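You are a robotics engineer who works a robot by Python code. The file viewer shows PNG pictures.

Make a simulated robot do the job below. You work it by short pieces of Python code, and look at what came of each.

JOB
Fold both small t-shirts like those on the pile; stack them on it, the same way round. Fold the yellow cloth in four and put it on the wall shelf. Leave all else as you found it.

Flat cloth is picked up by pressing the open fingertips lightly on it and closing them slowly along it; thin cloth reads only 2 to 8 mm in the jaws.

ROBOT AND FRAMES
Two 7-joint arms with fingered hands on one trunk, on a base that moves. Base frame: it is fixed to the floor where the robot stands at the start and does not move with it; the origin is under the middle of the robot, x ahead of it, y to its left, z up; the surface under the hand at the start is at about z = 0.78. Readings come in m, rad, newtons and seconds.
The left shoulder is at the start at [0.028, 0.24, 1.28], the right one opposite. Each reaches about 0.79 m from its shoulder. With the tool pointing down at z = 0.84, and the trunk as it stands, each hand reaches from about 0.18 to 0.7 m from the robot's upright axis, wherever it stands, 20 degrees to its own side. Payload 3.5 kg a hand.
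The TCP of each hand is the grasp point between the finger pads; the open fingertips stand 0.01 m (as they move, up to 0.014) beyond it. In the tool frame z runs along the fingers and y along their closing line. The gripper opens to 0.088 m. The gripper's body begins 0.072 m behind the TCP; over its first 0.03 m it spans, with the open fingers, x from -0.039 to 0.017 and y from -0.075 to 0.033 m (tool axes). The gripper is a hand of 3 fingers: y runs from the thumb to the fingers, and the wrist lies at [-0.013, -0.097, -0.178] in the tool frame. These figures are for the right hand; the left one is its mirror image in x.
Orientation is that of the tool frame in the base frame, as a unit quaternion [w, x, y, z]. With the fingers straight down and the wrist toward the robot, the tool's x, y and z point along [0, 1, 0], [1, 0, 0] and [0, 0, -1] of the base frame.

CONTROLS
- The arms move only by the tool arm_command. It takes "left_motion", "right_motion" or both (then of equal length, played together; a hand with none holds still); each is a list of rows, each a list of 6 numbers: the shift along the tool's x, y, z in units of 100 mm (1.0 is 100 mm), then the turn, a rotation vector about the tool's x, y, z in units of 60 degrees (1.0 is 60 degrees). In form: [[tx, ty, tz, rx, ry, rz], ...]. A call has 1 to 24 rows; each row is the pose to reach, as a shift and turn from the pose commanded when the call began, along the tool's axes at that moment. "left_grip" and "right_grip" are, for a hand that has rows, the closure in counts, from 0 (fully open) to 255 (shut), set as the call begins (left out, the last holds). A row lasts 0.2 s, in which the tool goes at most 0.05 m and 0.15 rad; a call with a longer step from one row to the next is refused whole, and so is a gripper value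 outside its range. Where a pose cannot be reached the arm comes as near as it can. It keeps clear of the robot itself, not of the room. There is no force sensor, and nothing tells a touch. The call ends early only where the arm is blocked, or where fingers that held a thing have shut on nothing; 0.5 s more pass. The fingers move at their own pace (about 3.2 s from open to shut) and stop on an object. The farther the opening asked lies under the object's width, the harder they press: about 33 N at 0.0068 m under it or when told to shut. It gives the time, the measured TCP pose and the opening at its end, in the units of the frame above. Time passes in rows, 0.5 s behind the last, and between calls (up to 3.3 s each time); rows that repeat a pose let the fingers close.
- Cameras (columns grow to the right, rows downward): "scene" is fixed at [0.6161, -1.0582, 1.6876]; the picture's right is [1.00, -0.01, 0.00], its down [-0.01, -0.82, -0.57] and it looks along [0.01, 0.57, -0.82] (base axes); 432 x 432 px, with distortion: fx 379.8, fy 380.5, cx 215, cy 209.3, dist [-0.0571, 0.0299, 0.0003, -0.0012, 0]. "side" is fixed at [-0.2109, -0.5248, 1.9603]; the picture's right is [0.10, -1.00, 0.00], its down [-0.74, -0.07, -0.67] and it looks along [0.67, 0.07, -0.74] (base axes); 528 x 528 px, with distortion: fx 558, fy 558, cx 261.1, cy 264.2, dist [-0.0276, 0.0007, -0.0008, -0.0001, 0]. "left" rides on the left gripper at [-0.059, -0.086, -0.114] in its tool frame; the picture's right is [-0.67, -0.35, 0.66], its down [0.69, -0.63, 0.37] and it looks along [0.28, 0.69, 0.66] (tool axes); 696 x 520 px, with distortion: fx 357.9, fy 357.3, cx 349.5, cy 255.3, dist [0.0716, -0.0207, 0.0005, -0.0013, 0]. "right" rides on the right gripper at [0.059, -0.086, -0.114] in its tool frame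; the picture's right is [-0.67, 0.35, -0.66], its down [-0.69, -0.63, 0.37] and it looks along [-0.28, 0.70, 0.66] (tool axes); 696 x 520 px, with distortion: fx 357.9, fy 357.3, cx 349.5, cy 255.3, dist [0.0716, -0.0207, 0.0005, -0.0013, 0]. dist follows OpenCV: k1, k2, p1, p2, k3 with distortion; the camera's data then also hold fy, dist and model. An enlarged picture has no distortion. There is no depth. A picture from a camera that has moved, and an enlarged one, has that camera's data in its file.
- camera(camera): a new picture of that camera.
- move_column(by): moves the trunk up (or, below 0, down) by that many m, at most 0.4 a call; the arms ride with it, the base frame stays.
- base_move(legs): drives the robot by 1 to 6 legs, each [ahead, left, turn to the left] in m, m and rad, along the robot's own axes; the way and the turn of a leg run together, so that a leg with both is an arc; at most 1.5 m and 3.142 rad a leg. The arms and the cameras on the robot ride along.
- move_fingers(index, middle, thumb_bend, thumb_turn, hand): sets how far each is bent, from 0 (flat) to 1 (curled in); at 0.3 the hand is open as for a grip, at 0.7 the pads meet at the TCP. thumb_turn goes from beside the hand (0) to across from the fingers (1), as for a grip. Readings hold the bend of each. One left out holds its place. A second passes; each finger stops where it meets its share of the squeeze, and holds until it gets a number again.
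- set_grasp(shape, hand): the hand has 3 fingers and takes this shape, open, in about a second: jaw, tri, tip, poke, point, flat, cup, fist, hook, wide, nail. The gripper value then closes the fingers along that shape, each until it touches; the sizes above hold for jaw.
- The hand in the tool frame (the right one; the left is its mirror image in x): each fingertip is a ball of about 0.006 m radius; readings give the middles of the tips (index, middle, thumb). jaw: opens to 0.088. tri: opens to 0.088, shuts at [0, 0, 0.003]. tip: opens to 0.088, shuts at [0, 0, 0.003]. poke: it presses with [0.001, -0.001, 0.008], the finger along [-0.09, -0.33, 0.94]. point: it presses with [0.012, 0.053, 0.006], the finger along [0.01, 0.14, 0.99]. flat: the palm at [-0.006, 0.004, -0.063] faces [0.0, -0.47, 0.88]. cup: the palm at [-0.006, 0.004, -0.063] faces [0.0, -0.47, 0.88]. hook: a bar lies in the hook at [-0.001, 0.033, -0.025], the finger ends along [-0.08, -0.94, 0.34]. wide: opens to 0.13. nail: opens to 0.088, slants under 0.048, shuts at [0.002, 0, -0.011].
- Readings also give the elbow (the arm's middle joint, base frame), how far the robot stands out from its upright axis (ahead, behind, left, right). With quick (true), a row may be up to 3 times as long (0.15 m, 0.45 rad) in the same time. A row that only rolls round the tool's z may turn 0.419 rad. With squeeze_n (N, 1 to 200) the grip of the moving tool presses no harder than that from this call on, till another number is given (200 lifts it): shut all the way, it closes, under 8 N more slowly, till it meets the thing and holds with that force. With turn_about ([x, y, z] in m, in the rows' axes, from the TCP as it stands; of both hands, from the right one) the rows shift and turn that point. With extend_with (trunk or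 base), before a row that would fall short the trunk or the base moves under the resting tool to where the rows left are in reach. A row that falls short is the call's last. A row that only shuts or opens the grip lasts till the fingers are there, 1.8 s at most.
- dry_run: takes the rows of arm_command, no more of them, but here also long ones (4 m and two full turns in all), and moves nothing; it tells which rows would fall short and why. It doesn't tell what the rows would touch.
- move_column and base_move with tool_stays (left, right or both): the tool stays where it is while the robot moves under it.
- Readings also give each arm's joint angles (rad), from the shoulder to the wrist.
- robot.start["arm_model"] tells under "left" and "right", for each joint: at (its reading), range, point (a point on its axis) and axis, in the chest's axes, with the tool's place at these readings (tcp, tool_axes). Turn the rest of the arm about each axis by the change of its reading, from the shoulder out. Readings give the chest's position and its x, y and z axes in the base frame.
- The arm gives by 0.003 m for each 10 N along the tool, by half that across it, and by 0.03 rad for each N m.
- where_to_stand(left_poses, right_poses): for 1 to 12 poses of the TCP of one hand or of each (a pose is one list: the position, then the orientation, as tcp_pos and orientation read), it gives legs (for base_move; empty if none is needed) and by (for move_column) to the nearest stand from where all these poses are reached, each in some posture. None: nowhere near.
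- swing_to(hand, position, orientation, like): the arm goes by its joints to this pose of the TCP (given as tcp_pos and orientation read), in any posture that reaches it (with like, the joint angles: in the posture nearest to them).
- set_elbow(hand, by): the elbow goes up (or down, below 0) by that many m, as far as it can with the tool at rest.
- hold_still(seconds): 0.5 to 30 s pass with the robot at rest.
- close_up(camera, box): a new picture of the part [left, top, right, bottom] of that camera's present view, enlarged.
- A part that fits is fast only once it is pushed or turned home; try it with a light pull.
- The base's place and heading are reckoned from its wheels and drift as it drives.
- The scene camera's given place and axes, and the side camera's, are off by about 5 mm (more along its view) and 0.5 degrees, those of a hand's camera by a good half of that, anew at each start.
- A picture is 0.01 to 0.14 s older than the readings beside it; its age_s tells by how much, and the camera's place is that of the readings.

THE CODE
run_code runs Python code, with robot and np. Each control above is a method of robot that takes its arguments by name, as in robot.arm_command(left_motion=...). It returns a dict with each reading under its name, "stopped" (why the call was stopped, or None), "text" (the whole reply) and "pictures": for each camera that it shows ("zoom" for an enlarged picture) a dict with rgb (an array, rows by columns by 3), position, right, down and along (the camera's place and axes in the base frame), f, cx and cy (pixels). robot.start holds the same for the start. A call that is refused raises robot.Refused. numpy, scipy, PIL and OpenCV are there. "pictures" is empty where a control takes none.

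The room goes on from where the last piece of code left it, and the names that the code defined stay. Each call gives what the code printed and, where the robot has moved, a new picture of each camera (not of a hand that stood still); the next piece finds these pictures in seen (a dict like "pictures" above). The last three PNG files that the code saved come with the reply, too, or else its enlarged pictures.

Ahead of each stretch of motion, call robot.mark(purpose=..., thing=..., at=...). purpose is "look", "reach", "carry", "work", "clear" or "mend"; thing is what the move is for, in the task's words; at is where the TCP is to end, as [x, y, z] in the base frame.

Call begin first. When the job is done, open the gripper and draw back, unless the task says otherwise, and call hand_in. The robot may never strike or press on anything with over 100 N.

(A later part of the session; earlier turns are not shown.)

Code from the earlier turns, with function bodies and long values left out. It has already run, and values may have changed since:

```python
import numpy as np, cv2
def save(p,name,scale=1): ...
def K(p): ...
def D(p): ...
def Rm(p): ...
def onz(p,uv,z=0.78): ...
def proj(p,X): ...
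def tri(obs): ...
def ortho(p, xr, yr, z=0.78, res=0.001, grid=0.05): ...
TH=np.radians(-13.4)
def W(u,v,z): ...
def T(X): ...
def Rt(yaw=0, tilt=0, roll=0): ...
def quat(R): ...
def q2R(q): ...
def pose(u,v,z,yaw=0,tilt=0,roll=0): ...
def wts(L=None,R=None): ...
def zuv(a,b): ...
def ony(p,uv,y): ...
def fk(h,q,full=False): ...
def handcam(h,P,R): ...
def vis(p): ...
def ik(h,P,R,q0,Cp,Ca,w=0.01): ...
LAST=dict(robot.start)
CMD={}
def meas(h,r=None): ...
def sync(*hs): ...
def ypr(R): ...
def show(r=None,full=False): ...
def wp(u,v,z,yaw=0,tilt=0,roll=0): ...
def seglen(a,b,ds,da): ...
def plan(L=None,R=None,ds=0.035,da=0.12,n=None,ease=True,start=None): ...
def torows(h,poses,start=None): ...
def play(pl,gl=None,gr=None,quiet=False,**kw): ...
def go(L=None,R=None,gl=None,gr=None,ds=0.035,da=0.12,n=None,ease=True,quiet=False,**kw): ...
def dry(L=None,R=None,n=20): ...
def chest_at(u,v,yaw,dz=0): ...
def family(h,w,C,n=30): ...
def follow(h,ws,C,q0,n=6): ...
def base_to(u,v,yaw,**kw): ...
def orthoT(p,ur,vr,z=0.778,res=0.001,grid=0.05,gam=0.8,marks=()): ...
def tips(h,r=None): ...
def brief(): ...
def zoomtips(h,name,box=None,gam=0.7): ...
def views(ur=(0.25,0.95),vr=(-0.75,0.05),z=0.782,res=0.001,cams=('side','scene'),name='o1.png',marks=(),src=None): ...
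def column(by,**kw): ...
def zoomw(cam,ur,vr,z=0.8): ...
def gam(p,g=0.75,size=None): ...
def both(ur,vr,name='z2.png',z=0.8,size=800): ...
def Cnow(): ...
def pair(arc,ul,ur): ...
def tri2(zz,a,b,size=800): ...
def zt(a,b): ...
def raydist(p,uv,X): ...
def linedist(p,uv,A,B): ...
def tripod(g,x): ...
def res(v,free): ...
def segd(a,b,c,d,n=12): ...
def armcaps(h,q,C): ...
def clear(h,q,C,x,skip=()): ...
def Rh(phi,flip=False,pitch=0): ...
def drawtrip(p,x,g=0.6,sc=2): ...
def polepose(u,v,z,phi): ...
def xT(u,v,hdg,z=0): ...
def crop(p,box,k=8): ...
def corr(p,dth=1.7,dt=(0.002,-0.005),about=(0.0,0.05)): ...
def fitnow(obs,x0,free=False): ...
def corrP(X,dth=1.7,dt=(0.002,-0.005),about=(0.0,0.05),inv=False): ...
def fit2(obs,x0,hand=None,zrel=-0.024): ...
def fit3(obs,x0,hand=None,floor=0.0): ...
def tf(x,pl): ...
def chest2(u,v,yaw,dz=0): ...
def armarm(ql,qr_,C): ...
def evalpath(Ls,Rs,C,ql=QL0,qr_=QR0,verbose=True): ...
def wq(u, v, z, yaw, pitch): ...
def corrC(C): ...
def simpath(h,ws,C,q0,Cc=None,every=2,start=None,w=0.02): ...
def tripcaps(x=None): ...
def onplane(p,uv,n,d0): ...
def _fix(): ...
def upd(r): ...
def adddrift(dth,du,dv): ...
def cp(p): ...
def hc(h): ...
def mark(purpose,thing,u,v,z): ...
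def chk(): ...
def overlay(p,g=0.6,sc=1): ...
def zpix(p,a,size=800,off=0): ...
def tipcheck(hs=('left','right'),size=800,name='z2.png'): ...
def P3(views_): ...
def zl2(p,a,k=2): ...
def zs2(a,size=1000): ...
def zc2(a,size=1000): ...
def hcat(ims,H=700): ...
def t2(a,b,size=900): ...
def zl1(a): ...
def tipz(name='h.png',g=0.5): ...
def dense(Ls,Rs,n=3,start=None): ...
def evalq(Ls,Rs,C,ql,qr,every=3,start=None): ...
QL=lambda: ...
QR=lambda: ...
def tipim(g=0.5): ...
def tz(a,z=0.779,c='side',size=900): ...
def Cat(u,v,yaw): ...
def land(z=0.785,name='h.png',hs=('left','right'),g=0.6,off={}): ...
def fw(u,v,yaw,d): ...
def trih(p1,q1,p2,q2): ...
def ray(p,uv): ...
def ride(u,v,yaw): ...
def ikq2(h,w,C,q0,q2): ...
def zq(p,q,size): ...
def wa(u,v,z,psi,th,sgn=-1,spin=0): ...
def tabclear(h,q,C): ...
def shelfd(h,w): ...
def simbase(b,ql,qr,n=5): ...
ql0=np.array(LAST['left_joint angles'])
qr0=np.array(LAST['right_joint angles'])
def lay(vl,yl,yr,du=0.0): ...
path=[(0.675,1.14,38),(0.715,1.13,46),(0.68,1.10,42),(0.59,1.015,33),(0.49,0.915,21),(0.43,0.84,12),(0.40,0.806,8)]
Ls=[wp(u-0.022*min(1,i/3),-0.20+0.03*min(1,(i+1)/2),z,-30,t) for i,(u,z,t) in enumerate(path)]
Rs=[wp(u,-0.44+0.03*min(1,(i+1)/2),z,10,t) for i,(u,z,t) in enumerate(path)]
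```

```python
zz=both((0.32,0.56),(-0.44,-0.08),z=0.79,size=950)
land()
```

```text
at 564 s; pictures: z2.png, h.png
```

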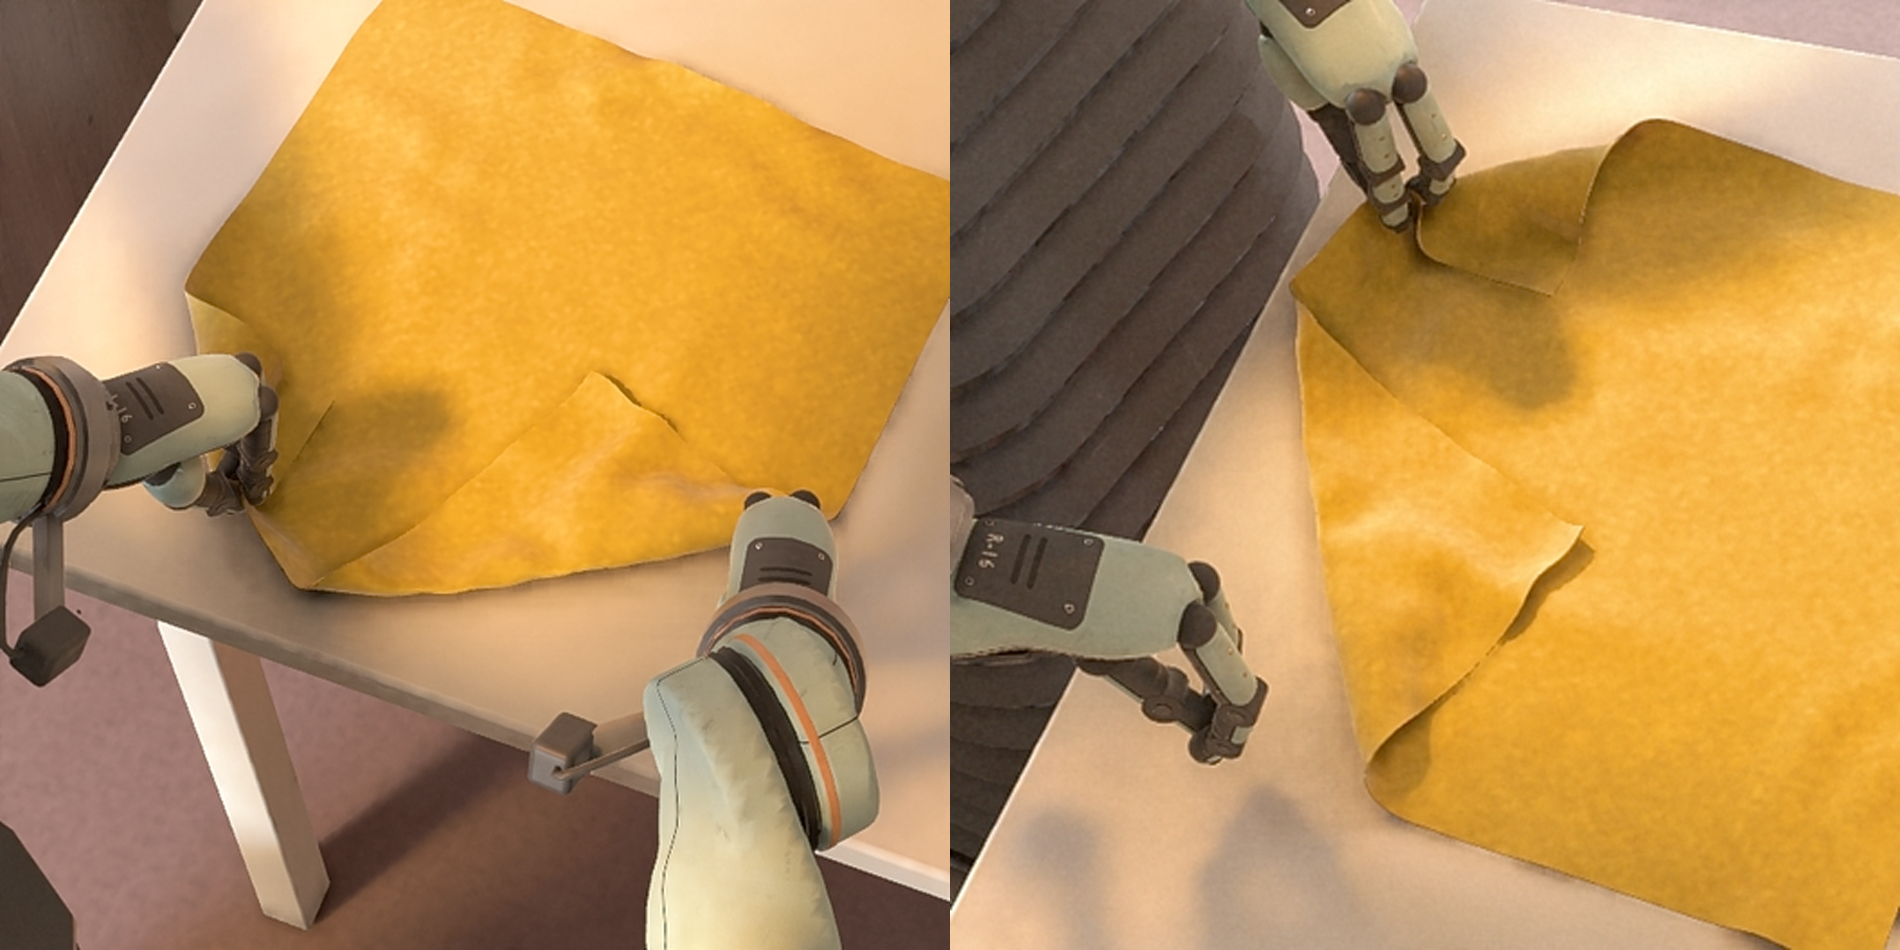

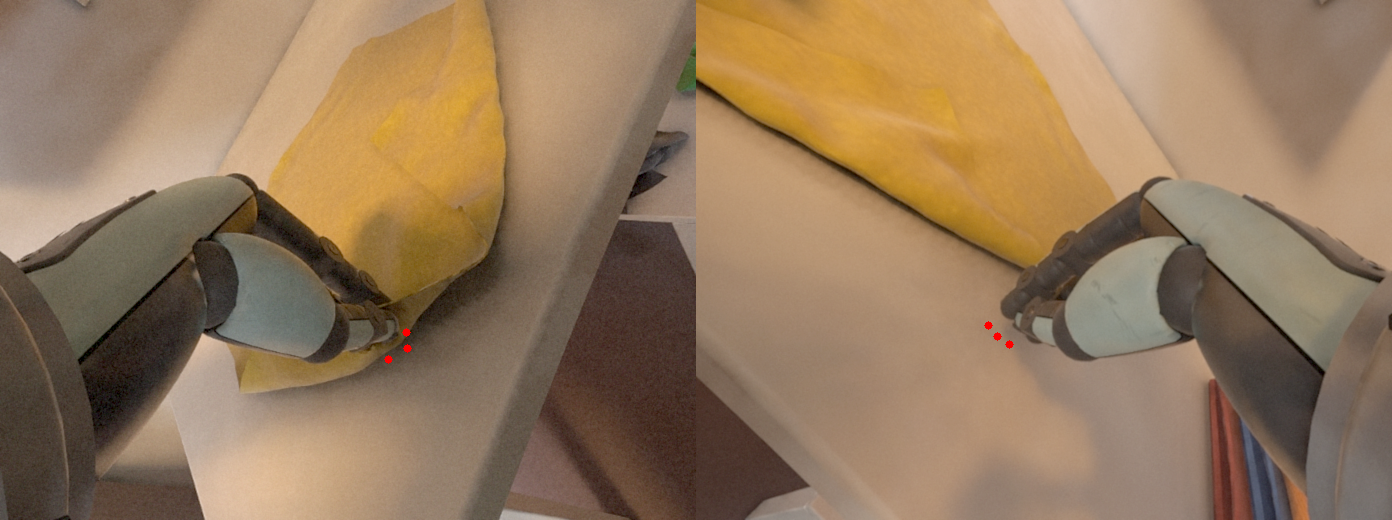

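```python
print('A tip',t2((592,371),(1583-950,526),950))
print('B tip',t2((334,401),(1553-950,296),950))
print('fold apex',t2((305,588),(1292-950,290),950))
print('left fold',t2((186,288),(1650-950,120),950))
zz=both((0.42,0.53),(-0.36,-0.24),z=0.79,size=900)
```

```text
A tip ([0.339, -0.42, 1.036], 0.077)
B tip ([0.291, -0.345, 1.044], 0.081)
fold apex ([0.224, -0.366, 1.052], 0.0805)
left fold ([0.299, -0.287, 1.067], 0.0833)
at 564 s; pictures: z2.png
```

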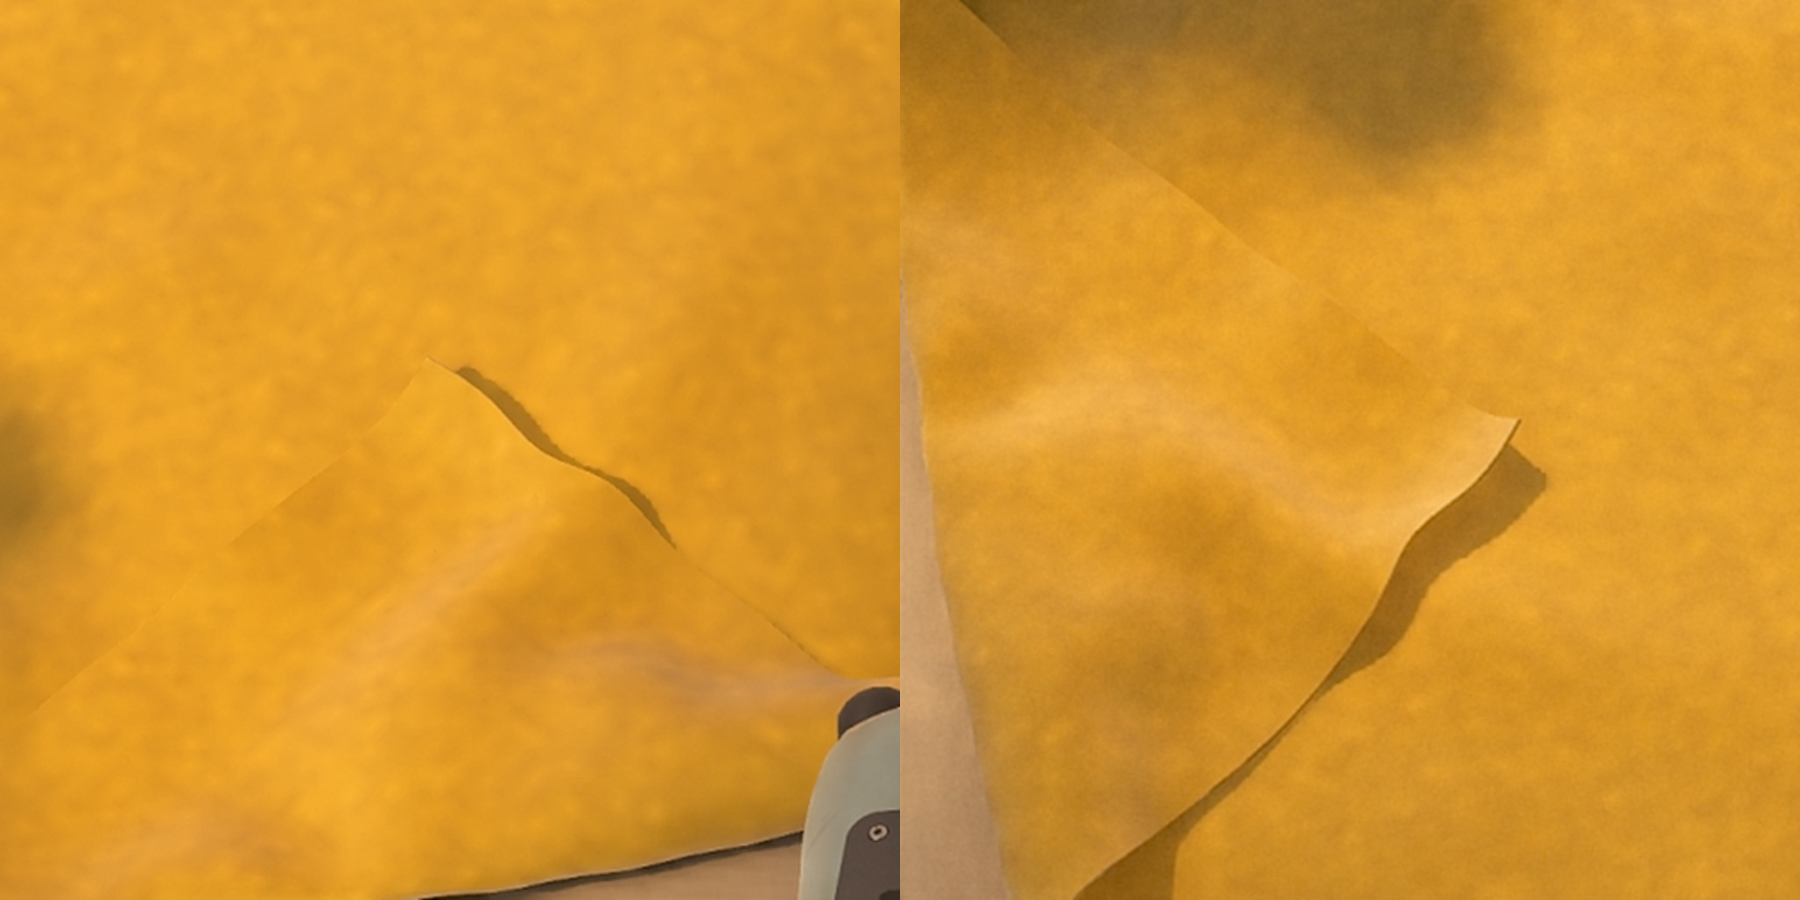

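```python
print('A tip',t2((428,358),(1520,419),900))
print('A edge dip',t2((555,458),(1412,540),900))
print('A shadow',T(onz(zz['scene'],(np.array([1546-900,482])+.5)*zz['scene']['rgb'].shape[0]/900-.5,0.776)).round(3), T(onz(zz['side'],(np.array([468,367])+.5)*zz['side']['rgb'].shape[0]/900-.5,0.776)).round(3))
zz=both((0.32,0.56),(-0.44,-0.08),z=0.79,size=950)
print('A tip',t2((592,371),(1583,526),950))
print('B tip',t2((334,401),(1553,296),950))
print('fold apex',t2((305,588),(1292,290),950))
print('left fold',t2((186,288),(1650,120),950))
zz=both((0.38,0.49),(-0.21,-0.08),z=0.79,size=900)
```

```text
A tip ([0.493, -0.286, 0.788], 0.0016)
A edge dip ([0.484, -0.312, 0.787], 0.0018)
A shadow [ 0.5   -0.292  0.776] [ 0.496 -0.293  0.776]
A tip ([0.493, -0.286, 0.788], 0.0018)
B tip ([0.443, -0.177, 0.782], 0.0018)
fold apex ([0.35, -0.208, 0.798], 0.0011)
left fold ([0.461, -0.097, 0.806], 0.0001)
at 564 s; pictures: z2.png
```

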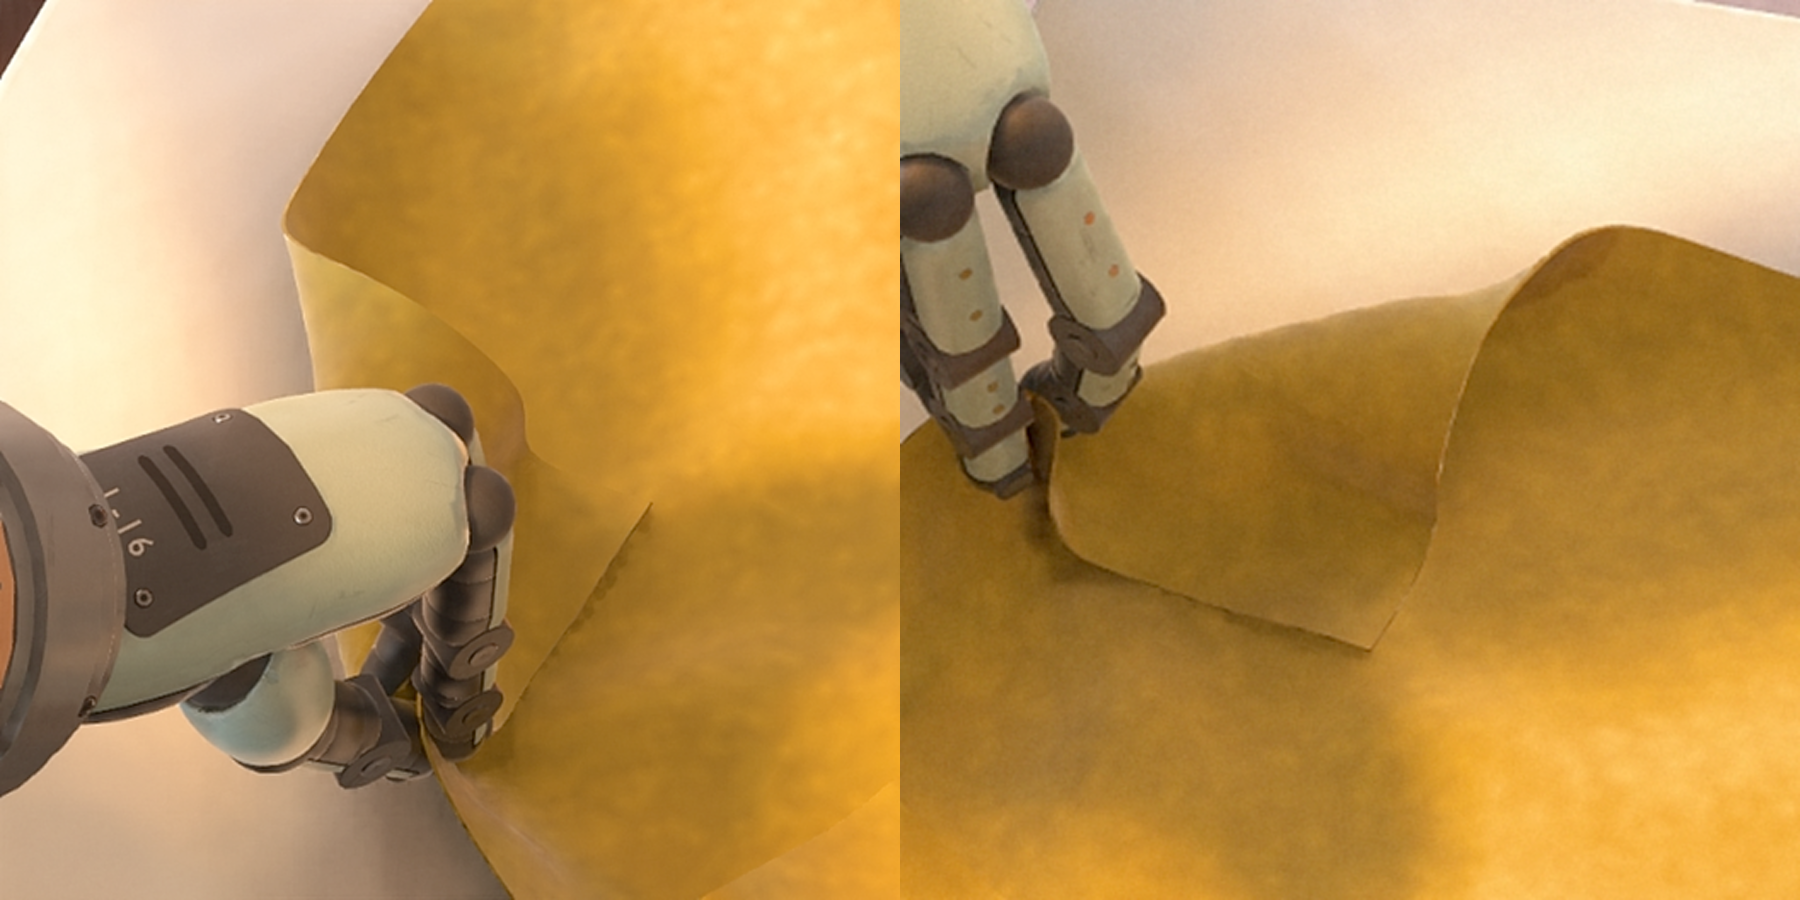

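```python
zz=both((0.58,0.72),(-0.46,-0.09),z=0.78,size=950)
C=Cnow(); ql=np.array(LAST['left_joint angles']); qr=np.array(LAST['right_joint angles'])
print('fold 2 candidates')
for (ul,yl,ur_,yr) in [(0.62,-60,0.50,20),(0.62,-80,0.50,0),(0.62,-96,0.50,-6),(0.50,-30,0.62,60),(0.50,-6,0.62,84),(0.62,-50,0.5,40)]:
    out=[]
    q1,q2=ql.copy(),qr.copy()
    for v,z in [(-0.13,0.79),(-0.27,0.92),(-0.41,0.80)]:
        for it in range(2):
            q1,e1,p1=ik('left',*wp(ul,v,z,yl,0),q1,*C,w=0.02); q2,e2,p2=ik('right',*wp(ur_,v,z,yr,0),q2,*C,w=0.02)
        out.append('e %.3f %.3f aa %.3f %s trip %.2f'%(e1,e2,*armarm(q1,q2,C),clear('right',q2,C,None)[0]))
    print((ul,yl,ur_,yr),out, q1.round(1),q2.round(1))
```

```text
fold 2 candidates
(0.62, -60, 0.5, 20) ['e 0.000 0.000 aa -0.013 cam/palm trip 0.17', 'e 0.000 0.000 aa -0.013 cam/palm trip 0.17', 'e 0.068 0.000 aa -0.000 palm/palm trip 0.17'] [ 1.5 -0.2 -1.5  0.2 -1.6  0.5  2.9] [ 0.5  0.5 -0.1  1.6  1.1 -1.5  0.1]
(0.62, -80, 0.5, 0) ['e 0.000 0.000 aa 0.021 cam/palm trip 0.17', 'e 0.000 0.000 aa 0.021 cam/palm trip 0.17', 'e 0.079 0.000 aa -0.005 palm/palm trip 0.17'] [ 1.5 -0.2 -1.5  0.2 -1.2  0.6  2.2] [ 0.4  0.2  0.1  1.7  0.8 -1.7  0.4]
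(0.62, -96, 0.5, -6) ['e 0.000 0.000 aa 0.030 palm/palm trip 0.17', 'e 0.007 0.000 aa 0.025 palm/palm trip 0.17', 'e 0.092 0.000 aa -0.008 palm/palm trip 0.17'] [ 1.5 -0.2 -1.5  0.2 -1.1  0.7  1.8] [ 0.4  0.2  0.1  1.7  0.7 -1.7  0.5]
(0.5, -30, 0.62, 60) ['e 0.000 0.000 aa -0.013 palm/cam trip 0.17', 'e 0.000 0.000 aa -0.013 palm/cam trip 0.17', 'e 0.013 0.006 aa -0.007 palm/cam trip 0.17'] [ 1.5 -0.4 -1.6  0.3  1.2 -0.9  1.3] [ 1.3  0.5 -1.2  0.2  2.6 -1.3 -1.2]
(0.5, -6, 0.62, 84) ['e 0.000 0.017 aa 0.014 palm/palm trip 0.17', 'e 0.000 0.000 aa 0.020 fore/fore trip 0.18', 'e 0.032 0.033 aa -0.013 fore/fore trip 0.17'] [ 1.6 -0.4 -1.6  0.4  1.2 -1.2  1.8] [ 1.4  0.5 -1.5  0.2  2.8 -1.5 -1.4]
(0.62, -50, 0.5, 40) ['e 0.000 0.000 aa -0.028 cam/palm trip 0.17', 'e 0.000 0.000 aa -0.028 cam/palm trip 0.17', 'e 0.065 0.000 aa 0.005 palm/palm trip 0.16'] [ 1.6 -0.3 -2.6  0.2 -0.5  0.4  3. ] [ 0.5  0.6 -0.2  1.5  1.5 -1.5 -0.2]
at 564 s; pictures: z2.png
```

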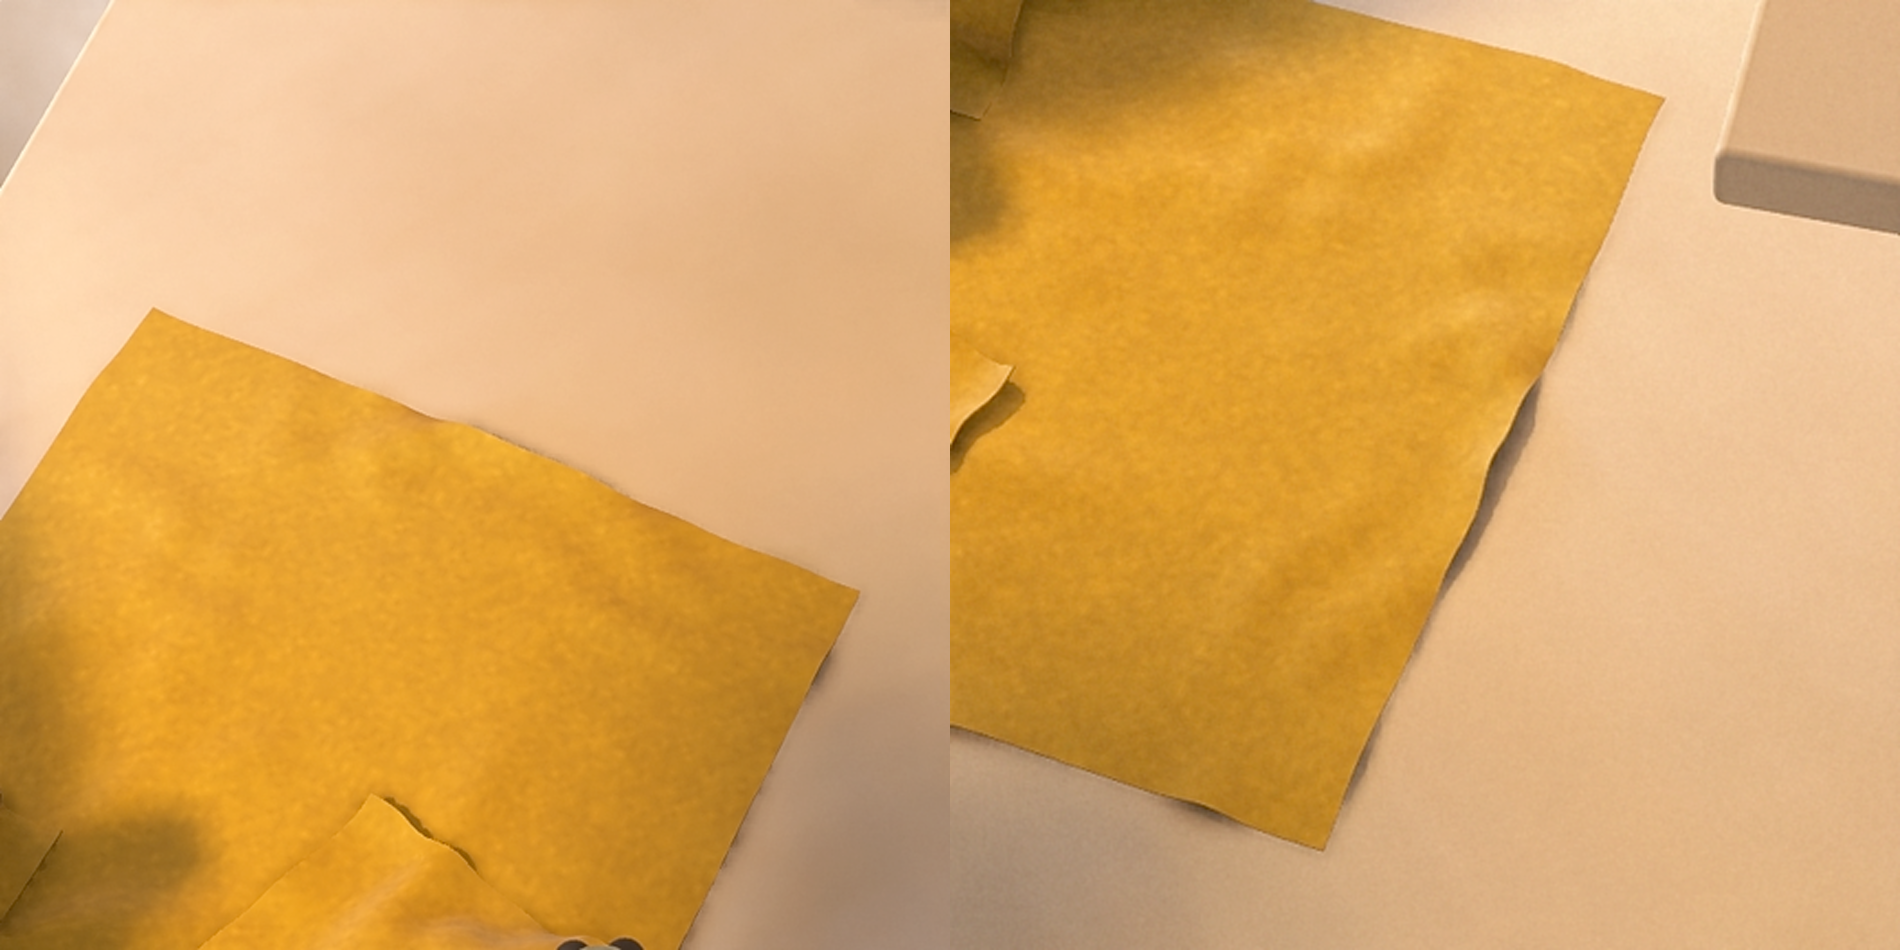

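```python
print('C',t2((153,308),(1666,98),950),'D',t2((861,591),(1326,851),950))
def f2(b,ul,yl,ur_,yr,vs):
    C=Cat(*b); q1=np.array([1.4,0.6,-1.6,1.7,0.3,-1.0,1.5]); q2=np.array([0.9,0.8,-1.0,1.6,1.6,-1.2,-0.6])
    print(b,(ul,yl,ur_,yr))
    for v,z in vs:
        for it in range(3):
            q1,e1,p1=ik('left',*wp(ul,v,z,yl,0),q1,*C,w=0.02); q2,e2,p2=ik('right',*wp(ur_,v,z,yr,0),q2,*C,w=0.02)
        print('   v',v,'e %.3f %.3f aa %.3f %s trip %.2f'%(e1,e2,*armarm(q1,q2,C),clear('right',q2,C,None)[0]),q1.round(1),q2.round(1),T(p1[3]).round(2),T(p2[3]).round(2))
vs=[(-0.10,0.79),(-0.23,0.92),(-0.36,0.80)]
for b in [(0.024,-0.062,-11.8),(0.07,-0.12,-12)]:
    f2(b,0.45,-80,0.575,70,vs)
    f2(b,0.575,-85,0.45,60,vs)
```

```text
C ([0.686, -0.108, 0.778], 0.0023) D ([0.648, -0.439, 0.779], 0.0017)
(0.024, -0.062, -11.8) (0.45, -80, 0.575, 70)
   v -0.1 e 0.000 0.000 aa 0.007 palm/cam trip 0.17 [ 1.7  0.7 -2.1  1.9  0.5 -0.3  1.3] [ 1.2  0.2 -1.   0.9  1.7 -1.1 -0.5] [0.45 0.19 1.18] [ 0.31 -0.34  1.02]
   v -0.23 e 0.000 0.000 aa 0.007 palm/cam trip 0.17 [ 2.2  0.4 -2.3  1.7  0.7 -0.   1.5] [ 1.2  0.6 -0.9  1.2  2.  -1.4 -0.3] [0.39 0.05 1.32] [ 0.3  -0.45  1.07]
   v -0.36 e 0.000 0.000 aa 0.007 palm/cam trip 0.17 [ 2.  -0.2 -2.6  0.9  0.7  0.3  1.7] [ 1.1  0.6 -0.8  0.8  2.1 -1.4 -0.9] [ 0.34 -0.08  1.17] [ 0.27 -0.46  1.03]
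(0.024, -0.062, -11.8) (0.575, -85, 0.45, 60)
   v -0.1 e 0.000 0.000 aa 0.033 cam/palm trip 0.17 [ 1.7  0.6 -2.2  1.3  0.   0.4  1.5] [ 0.8  0.4 -1.   1.7  1.2 -1.2  0.3] [0.45 0.15 1.18] [ 0.24 -0.42  0.95]
   v -0.23 e 0.000 0.000 aa 0.033 cam/palm trip 0.16 [ 2.1  0.3 -2.3  1.1  0.   0.6  1.8] [ 0.9  0.8 -0.8  2.   1.7 -1.4  0.2] [0.42 0.05 1.25] [ 0.22 -0.52  1.04]
   v -0.36 e 0.031 0.000 aa 0.014 palm/palm trip 0.14 [ 1.5 -0.2 -1.5  0.2 -1.2  0.8  2. ] [ 0.6  0.9 -0.6  1.7  1.8 -1.2 -0.4] [ 0.35 -0.05  1.07] [ 0.14 -0.54  1.  ]
(0.07, -0.12, -12) (0.45, -80, 0.575, 70)
   v -0.1 e 0.000 0.000 aa 0.007 palm/cam trip 0.15 [ 1.6  1.  -2.1  2.1  0.4 -0.4  1.3] [ 1.1  0.2 -1.   1.1  1.5 -1.1 -0.2] [0.48 0.2  1.17] [ 0.35 -0.39  1.  ]
   v -0.23 e 0.000 0.000 aa 0.007 palm/cam trip 0.15 [ 2.1  0.7 -2.1  2.1  0.9 -0.4  1.4] [ 1.2  0.6 -0.9  1.5  1.9 -1.3 -0.1] [0.47 0.07 1.3 ] [ 0.34 -0.51  1.06]
   v -0.36 e 0.000 0.000 aa 0.007 palm/cam trip 0.15 [ 1.9  0.1 -2.1  1.4  0.9 -0.3  1.4] [ 0.9  0.7 -0.8  1.3  1.9 -1.3 -0.6] [ 0.45 -0.06  1.18] [ 0.28 -0.54  1.01]
(0.07, -0.12, -12) (0.575, -85, 0.45, 60)
   v -0.1 e 0.000 0.000 aa 0.033 cam/palm trip 0.15 [ 1.7  0.8 -2.2  1.6  0.1  0.2  1.4] [ 0.8  0.3 -1.   1.8  1.  -1.4  0.4] [0.49 0.15 1.19] [ 0.26 -0.43  0.92]
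   v -0.23 e 0.000 0.000 aa 0.033 cam/palm trip 0.15 [ 2.1  0.5 -2.3  1.6  0.2  0.3  1.7] [ 0.9  0.7 -0.8  2.1  1.6 -1.5  0.5] [0.46 0.04 1.3 ] [ 0.27 -0.55  1.01]
   v -0.36 e 0.000 0.000 aa 0.033 cam/palm trip 0.14 [ 1.8 -0.  -2.4  0.8  0.2  0.4  1.8] [ 0.5  0.9 -0.6  1.9  1.6 -1.3 -0.2] [ 0.44 -0.08  1.15] [ 0.16 -0.59  0.97]
at 564 s; pictures: none, as the robot has not moved
```

```python
cC=np.array([0.685,-0.110]); cD=np.array([0.647,-0.439]); e2=(cC-cD)/np.linalg.norm(cC-cD); e1=np.array([e2[1],-e2[0]])
PL=cC-0.034*e1-0.021*e2; PR=cD-0.034*e1+0.021*e2; print(PL,PR,np.linalg.norm(PL-PR))
Ls=[wp(0.40,-0.165,0.862,-28,5),wp(0.57,-0.135,0.87,-20,2),wp(*PL,0.822,-16,0)]
Rs=[wp(0.45,-0.41,0.86,6,5),wp(0.56,-0.412,0.865,0,2),wp(*PR,0.822,-4,0)]
ql=np.array(LAST['left_joint angles']); qr=np.array(LAST['right_joint angles'])
q1,q2=evalq(Ls,Rs,Cnow(),ql,qr)
print('later:')
L2=[wp(*PL,0.79,-16,0),wp(0.64,-0.12,0.95,-18,15),wp(0.645,-0.105,1.11,-22,30),wp(0.55,-0.10,1.02,-26,20),wp(0.465,-0.09,0.94,-30,10),wp(0.55,-0.10,0.88,-24,8),wp(0.59,-0.10,0.80,-20,0)]
R2=[wp(*PR,0.79,-4,0),wp(0.607,-0.407,0.95,-2,15),wp(0.612,-0.392,1.11,0,30),wp(0.517,-0.387,1.02,2,20),wp(0.432,-0.377,0.94,4,10),wp(0.517,-0.387,0.88,0,8),wp(0.557,-0.387,0.80,-2,0)]
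evalq(L2,R2,Cnow(),q1,q2,start={'left':Ls[-1],'right':Rs[-1]})
print(dry(Ls,Rs))
```

```text
[ 0.64881503 -0.12696019] [ 0.61563406 -0.41423757] 0.28918725820900776
 L [ 0.44 -0.16  0.86] e0.000 [ 1.5  0.6 -1.6  2.1  1.  -1.6  2.2] el [0.44 0.16 1.12] tab 0.17 | R [ 0.48 -0.41  0.86] e0.000 [ 0.4  0.7 -0.2  2.   1.1 -1.5  0.7] el [ 0.11 -0.5   0.93] trip 0.12 tab 0.12 | aa 0.143 palm/cam
 L [ 0.55 -0.14  0.87] e0.000 [ 1.5  0.7 -1.6  1.8  1.1 -1.3  1.9] el [0.45 0.18 1.14] tab 0.17 | R [ 0.55 -0.41  0.86] e0.000 [ 0.6  0.6 -0.2  1.7  1.  -1.6  0.7] el [ 0.18 -0.48  0.95] trip 0.17 tab 0.11 | aa 0.143 cam/cam
 L [ 0.65 -0.13  0.82] e0.000 [ 1.4  0.6 -1.6  1.3  1.1 -1.1  1.6] el [0.44 0.15 1.11] tab 0.13 | R [ 0.62 -0.41  0.82] e0.000 [ 0.8  0.5 -0.3  1.2  0.9 -1.3  0.6] el [ 0.23 -0.44  0.97] trip 0.17 tab 0.12 | aa 0.140 cam/cam
later:
 L [ 0.64 -0.12  0.87] e0.000 [ 1.5  0.7 -1.5  1.5  1.  -1.1  1.7] el [0.44 0.18 1.13] tab 0.17 | R [ 0.61 -0.41  0.87] e0.000 [ 0.8  0.5 -0.3  1.4  0.9 -1.4  0.7] el [ 0.22 -0.46  0.96] trip 0.17 tab 0.12 | aa 0.147 cam/cam
 L [ 0.64 -0.12  0.98] e0.000 [ 1.6  0.8 -1.4  1.8  1.  -1.3  1.8] el [0.44 0.22 1.18] tab 0.20 | R [ 0.61 -0.4   0.98] e0.000 [ 0.8  0.6 -0.2  1.7  0.9 -1.5  0.7] el [ 0.22 -0.47  0.98] trip 0.17 tab 0.13 | aa 0.158 cam/cam
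 L [ 0.64 -0.11  1.1 ] e0.000 [ 1.7  1.  -1.4  1.9  1.  -1.3  1.8] el [0.43 0.25 1.23] tab 0.22 | R [ 0.61 -0.39  1.1 ] e0.000 [ 0.9  0.6 -0.1  1.8  1.  -1.6  0.8] el [ 0.24 -0.48  1.01] trip 0.17 tab 0.13 | aa 0.172 cam/cam
 L [ 0.57 -0.1   1.04] e0.000 [ 1.6  1.  -1.4  2.1  1.  -1.4  1.9] el [0.43 0.26 1.21] tab 0.27 | R [ 0.54 -0.39  1.04] e0.000 [ 0.7  0.7 -0.1  2.   1.1 -1.7  0.9] el [ 0.19 -0.5   0.98] trip 0.16 tab 0.14 | aa 0.181 cam/cam
 L [ 0.49 -0.09  0.96] e0.000 [ 1.5  1.  -1.5  2.3  1.  -1.5  2. ] el [0.43 0.26 1.18] tab 0.25 | R [ 0.46 -0.38  0.96] e0.000 [ 0.5  0.7 -0.1  2.3  1.2 -1.8  1. ] el [ 0.12 -0.51  0.95] trip 0.13 tab 0.16 | aa 0.186 cam/cam
 L [ 0.53 -0.1   0.89] e0.000 [ 1.4  0.9 -1.5  2.   0.9 -1.4  2. ] el [0.43 0.24 1.14] tab 0.19 | R [ 0.5  -0.38  0.89] e0.000 [ 0.5  0.6 -0.2  2.   1.  -1.6  0.8] el [ 0.13 -0.49  0.93] trip 0.15 tab 0.14 | aa 0.171 cam/cam
 L [ 0.59 -0.1   0.8 ] e0.000 [ 1.4  0.7 -1.6  1.6  1.  -1.1  1.7] el [0.44 0.2  1.1 ] tab 0.11 | R [ 0.56 -0.39  0.8 ] e0.000 [ 0.6  0.5 -0.3  1.5  0.8 -1.4  0.7] el [ 0.18 -0.45  0.93] trip 0.17 tab 0.11 | aa 0.150 cam/cam
every row is in reach
left fingertips at the last pose, as now bent (base frame): [[0.599, -0.283, 0.819], [0.603, -0.268, 0.819], [0.595, -0.276, 0.819]]
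right fingertips at the last pose, as now bent (base frame): [[0.5, -0.542, 0.819], [0.495, -0.556, 0.819], [0.497, -0.549, 0.822]]
at 564 s; pictures: scene, side
```

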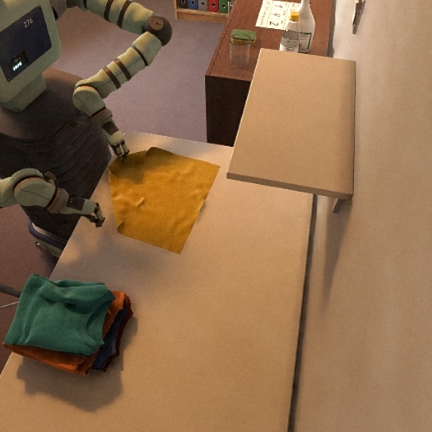

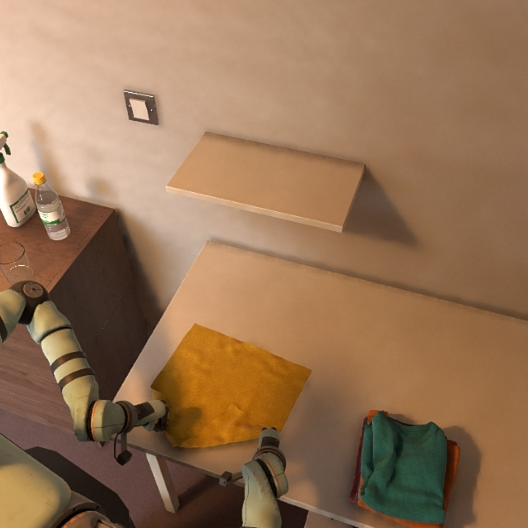

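```python
mark('clear','yellow cloth',0.40,-0.165,0.862)
Lr=[wp(0.378,-0.17,0.812,-30,8),wp(0.377,-0.169,0.813,-30,8),wp(0.376,-0.167,0.815,-30,8),wp(0.375,-0.165,0.819,-30,8),wp(0.375,-0.162,0.828,-30,7),wp(0.38,-0.16,0.845,-29,6),wp(0.395,-0.157,0.862,-28,5)]
pl={'left':Lr,'right':plan(R=[wp(0.42,-0.41,0.845,8,6),wp(0.47,-0.41,0.86,5,4)],n=7)['right']}
r=play(pl,135,135)
print(tips('left').round(3),tips('right').round(3))
```

```text
t 565.8 stopped: None
  left uvz [ 0.3945 -0.1564  0.8618] ypr [-28.    4.9  -0.2] w 0.0403 cmd-meas [ 0.0005 -0.0006  0.0002] elbow [0.44 0.15 1.11] q [1.45, 0.55, -1.63, 2.2, 1.02, -1.8, 2.4]
  right uvz [ 0.4693 -0.4105  0.8603] ypr [5.  4.1 0. ] w 0.0418 cmd-meas [ 0.0007  0.0005 -0.0003] elbow [ 0.1  -0.5   0.93] q [0.39, 0.68, -0.19, 1.99, 1.08, -1.55, 0.7]
  base [ 0.024 -0.062] -11.8 chest [ 0.038 -0.066  1.158] out [0.56, 0.26, 0.36, 0.49] trunk [-0.234, 0.221]
[[ 0.417 -0.174  0.859]
 [ 0.423 -0.162  0.86 ]
 [ 0.37  -0.143  0.856]] [[ 0.494 -0.402  0.859]
 [ 0.497 -0.417  0.859]
 [ 0.441 -0.412  0.855]]
at 566 s; pictures: scene, right, left, side
```

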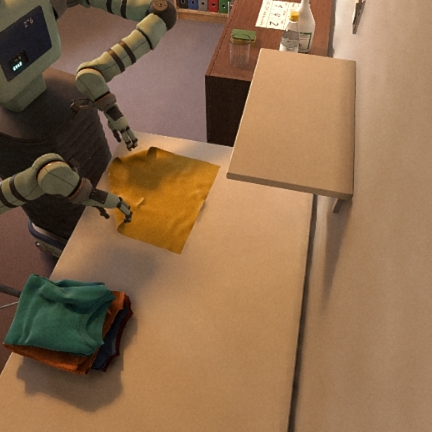

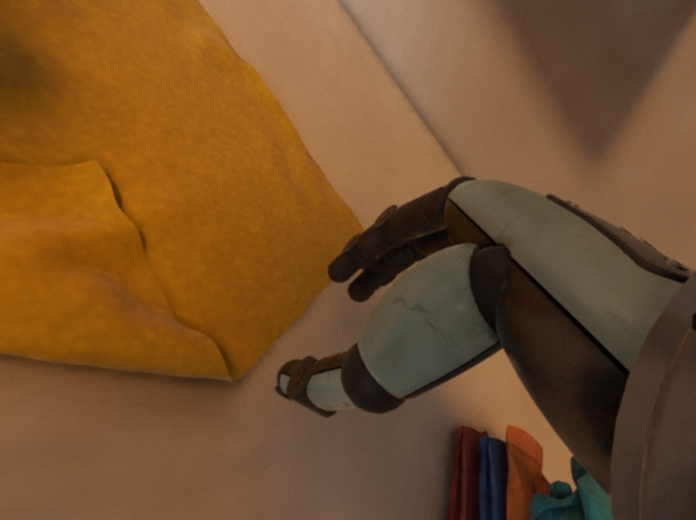

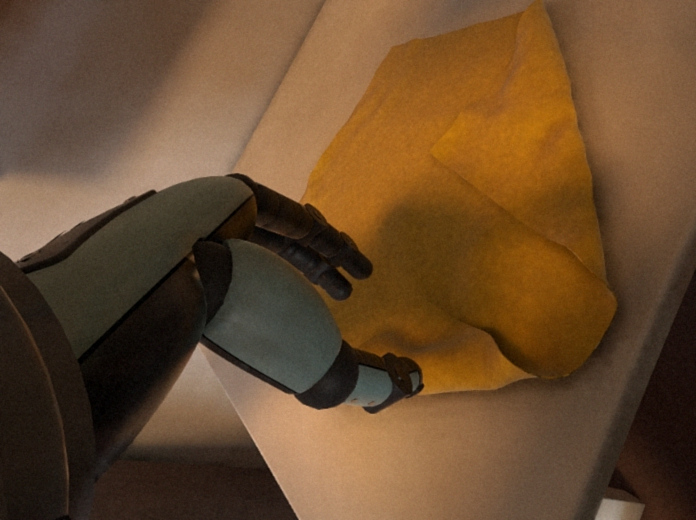

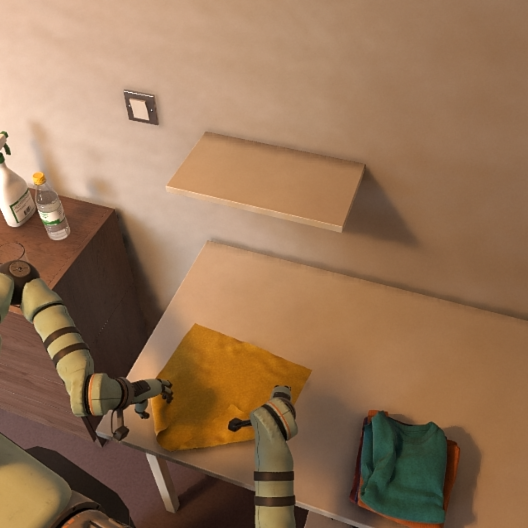

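```python
mark('reach','yellow cloth',*PL,0.79)
r=go([wp(0.57,-0.135,0.86,-20,2),wp(*PL,0.815,-16,0)],[wp(0.57,-0.412,0.85,0,2),wp(*PR,0.815,-4,0)])
print(tips('left').round(3),tips('right').round(3))
land(0.782)
zz=both((0.58,0.72),(-0.46,-0.09),z=0.78,size=950)
```

```text
t 568.8 stopped: None
  left uvz [ 0.6495 -0.1272  0.8151] ypr [-16.1   0.3   0.1] w 0.0403 cmd-meas [-0.0007  0.0003 -0.0001] elbow [0.44 0.15 1.11] q [1.44, 0.56, -1.57, 1.28, 1.09, -1.04, 1.6]
  right uvz [ 0.6152 -0.4141  0.8155] ypr [-3.8 -0.1  0.1] w 0.0418 cmd-meas [ 0.0005 -0.0001 -0.0005] elbow [ 0.23 -0.44  0.96] q [0.82, 0.46, -0.31, 1.23, 0.86, -1.34, 0.6]
  base [ 0.024 -0.062] -11.8 chest [ 0.04  -0.067  1.157] out [0.71, 0.26, 0.37, 0.4] trunk [-0.234, 0.221]
[[ 0.674 -0.139  0.81 ]
 [ 0.678 -0.127  0.811]
 [ 0.623 -0.119  0.812]] [[ 0.641 -0.41   0.812]
 [ 0.642 -0.425  0.813]
 [ 0.588 -0.412  0.812]]
at 569 s; pictures: scene, right, left, side, h.png, z2.png
```

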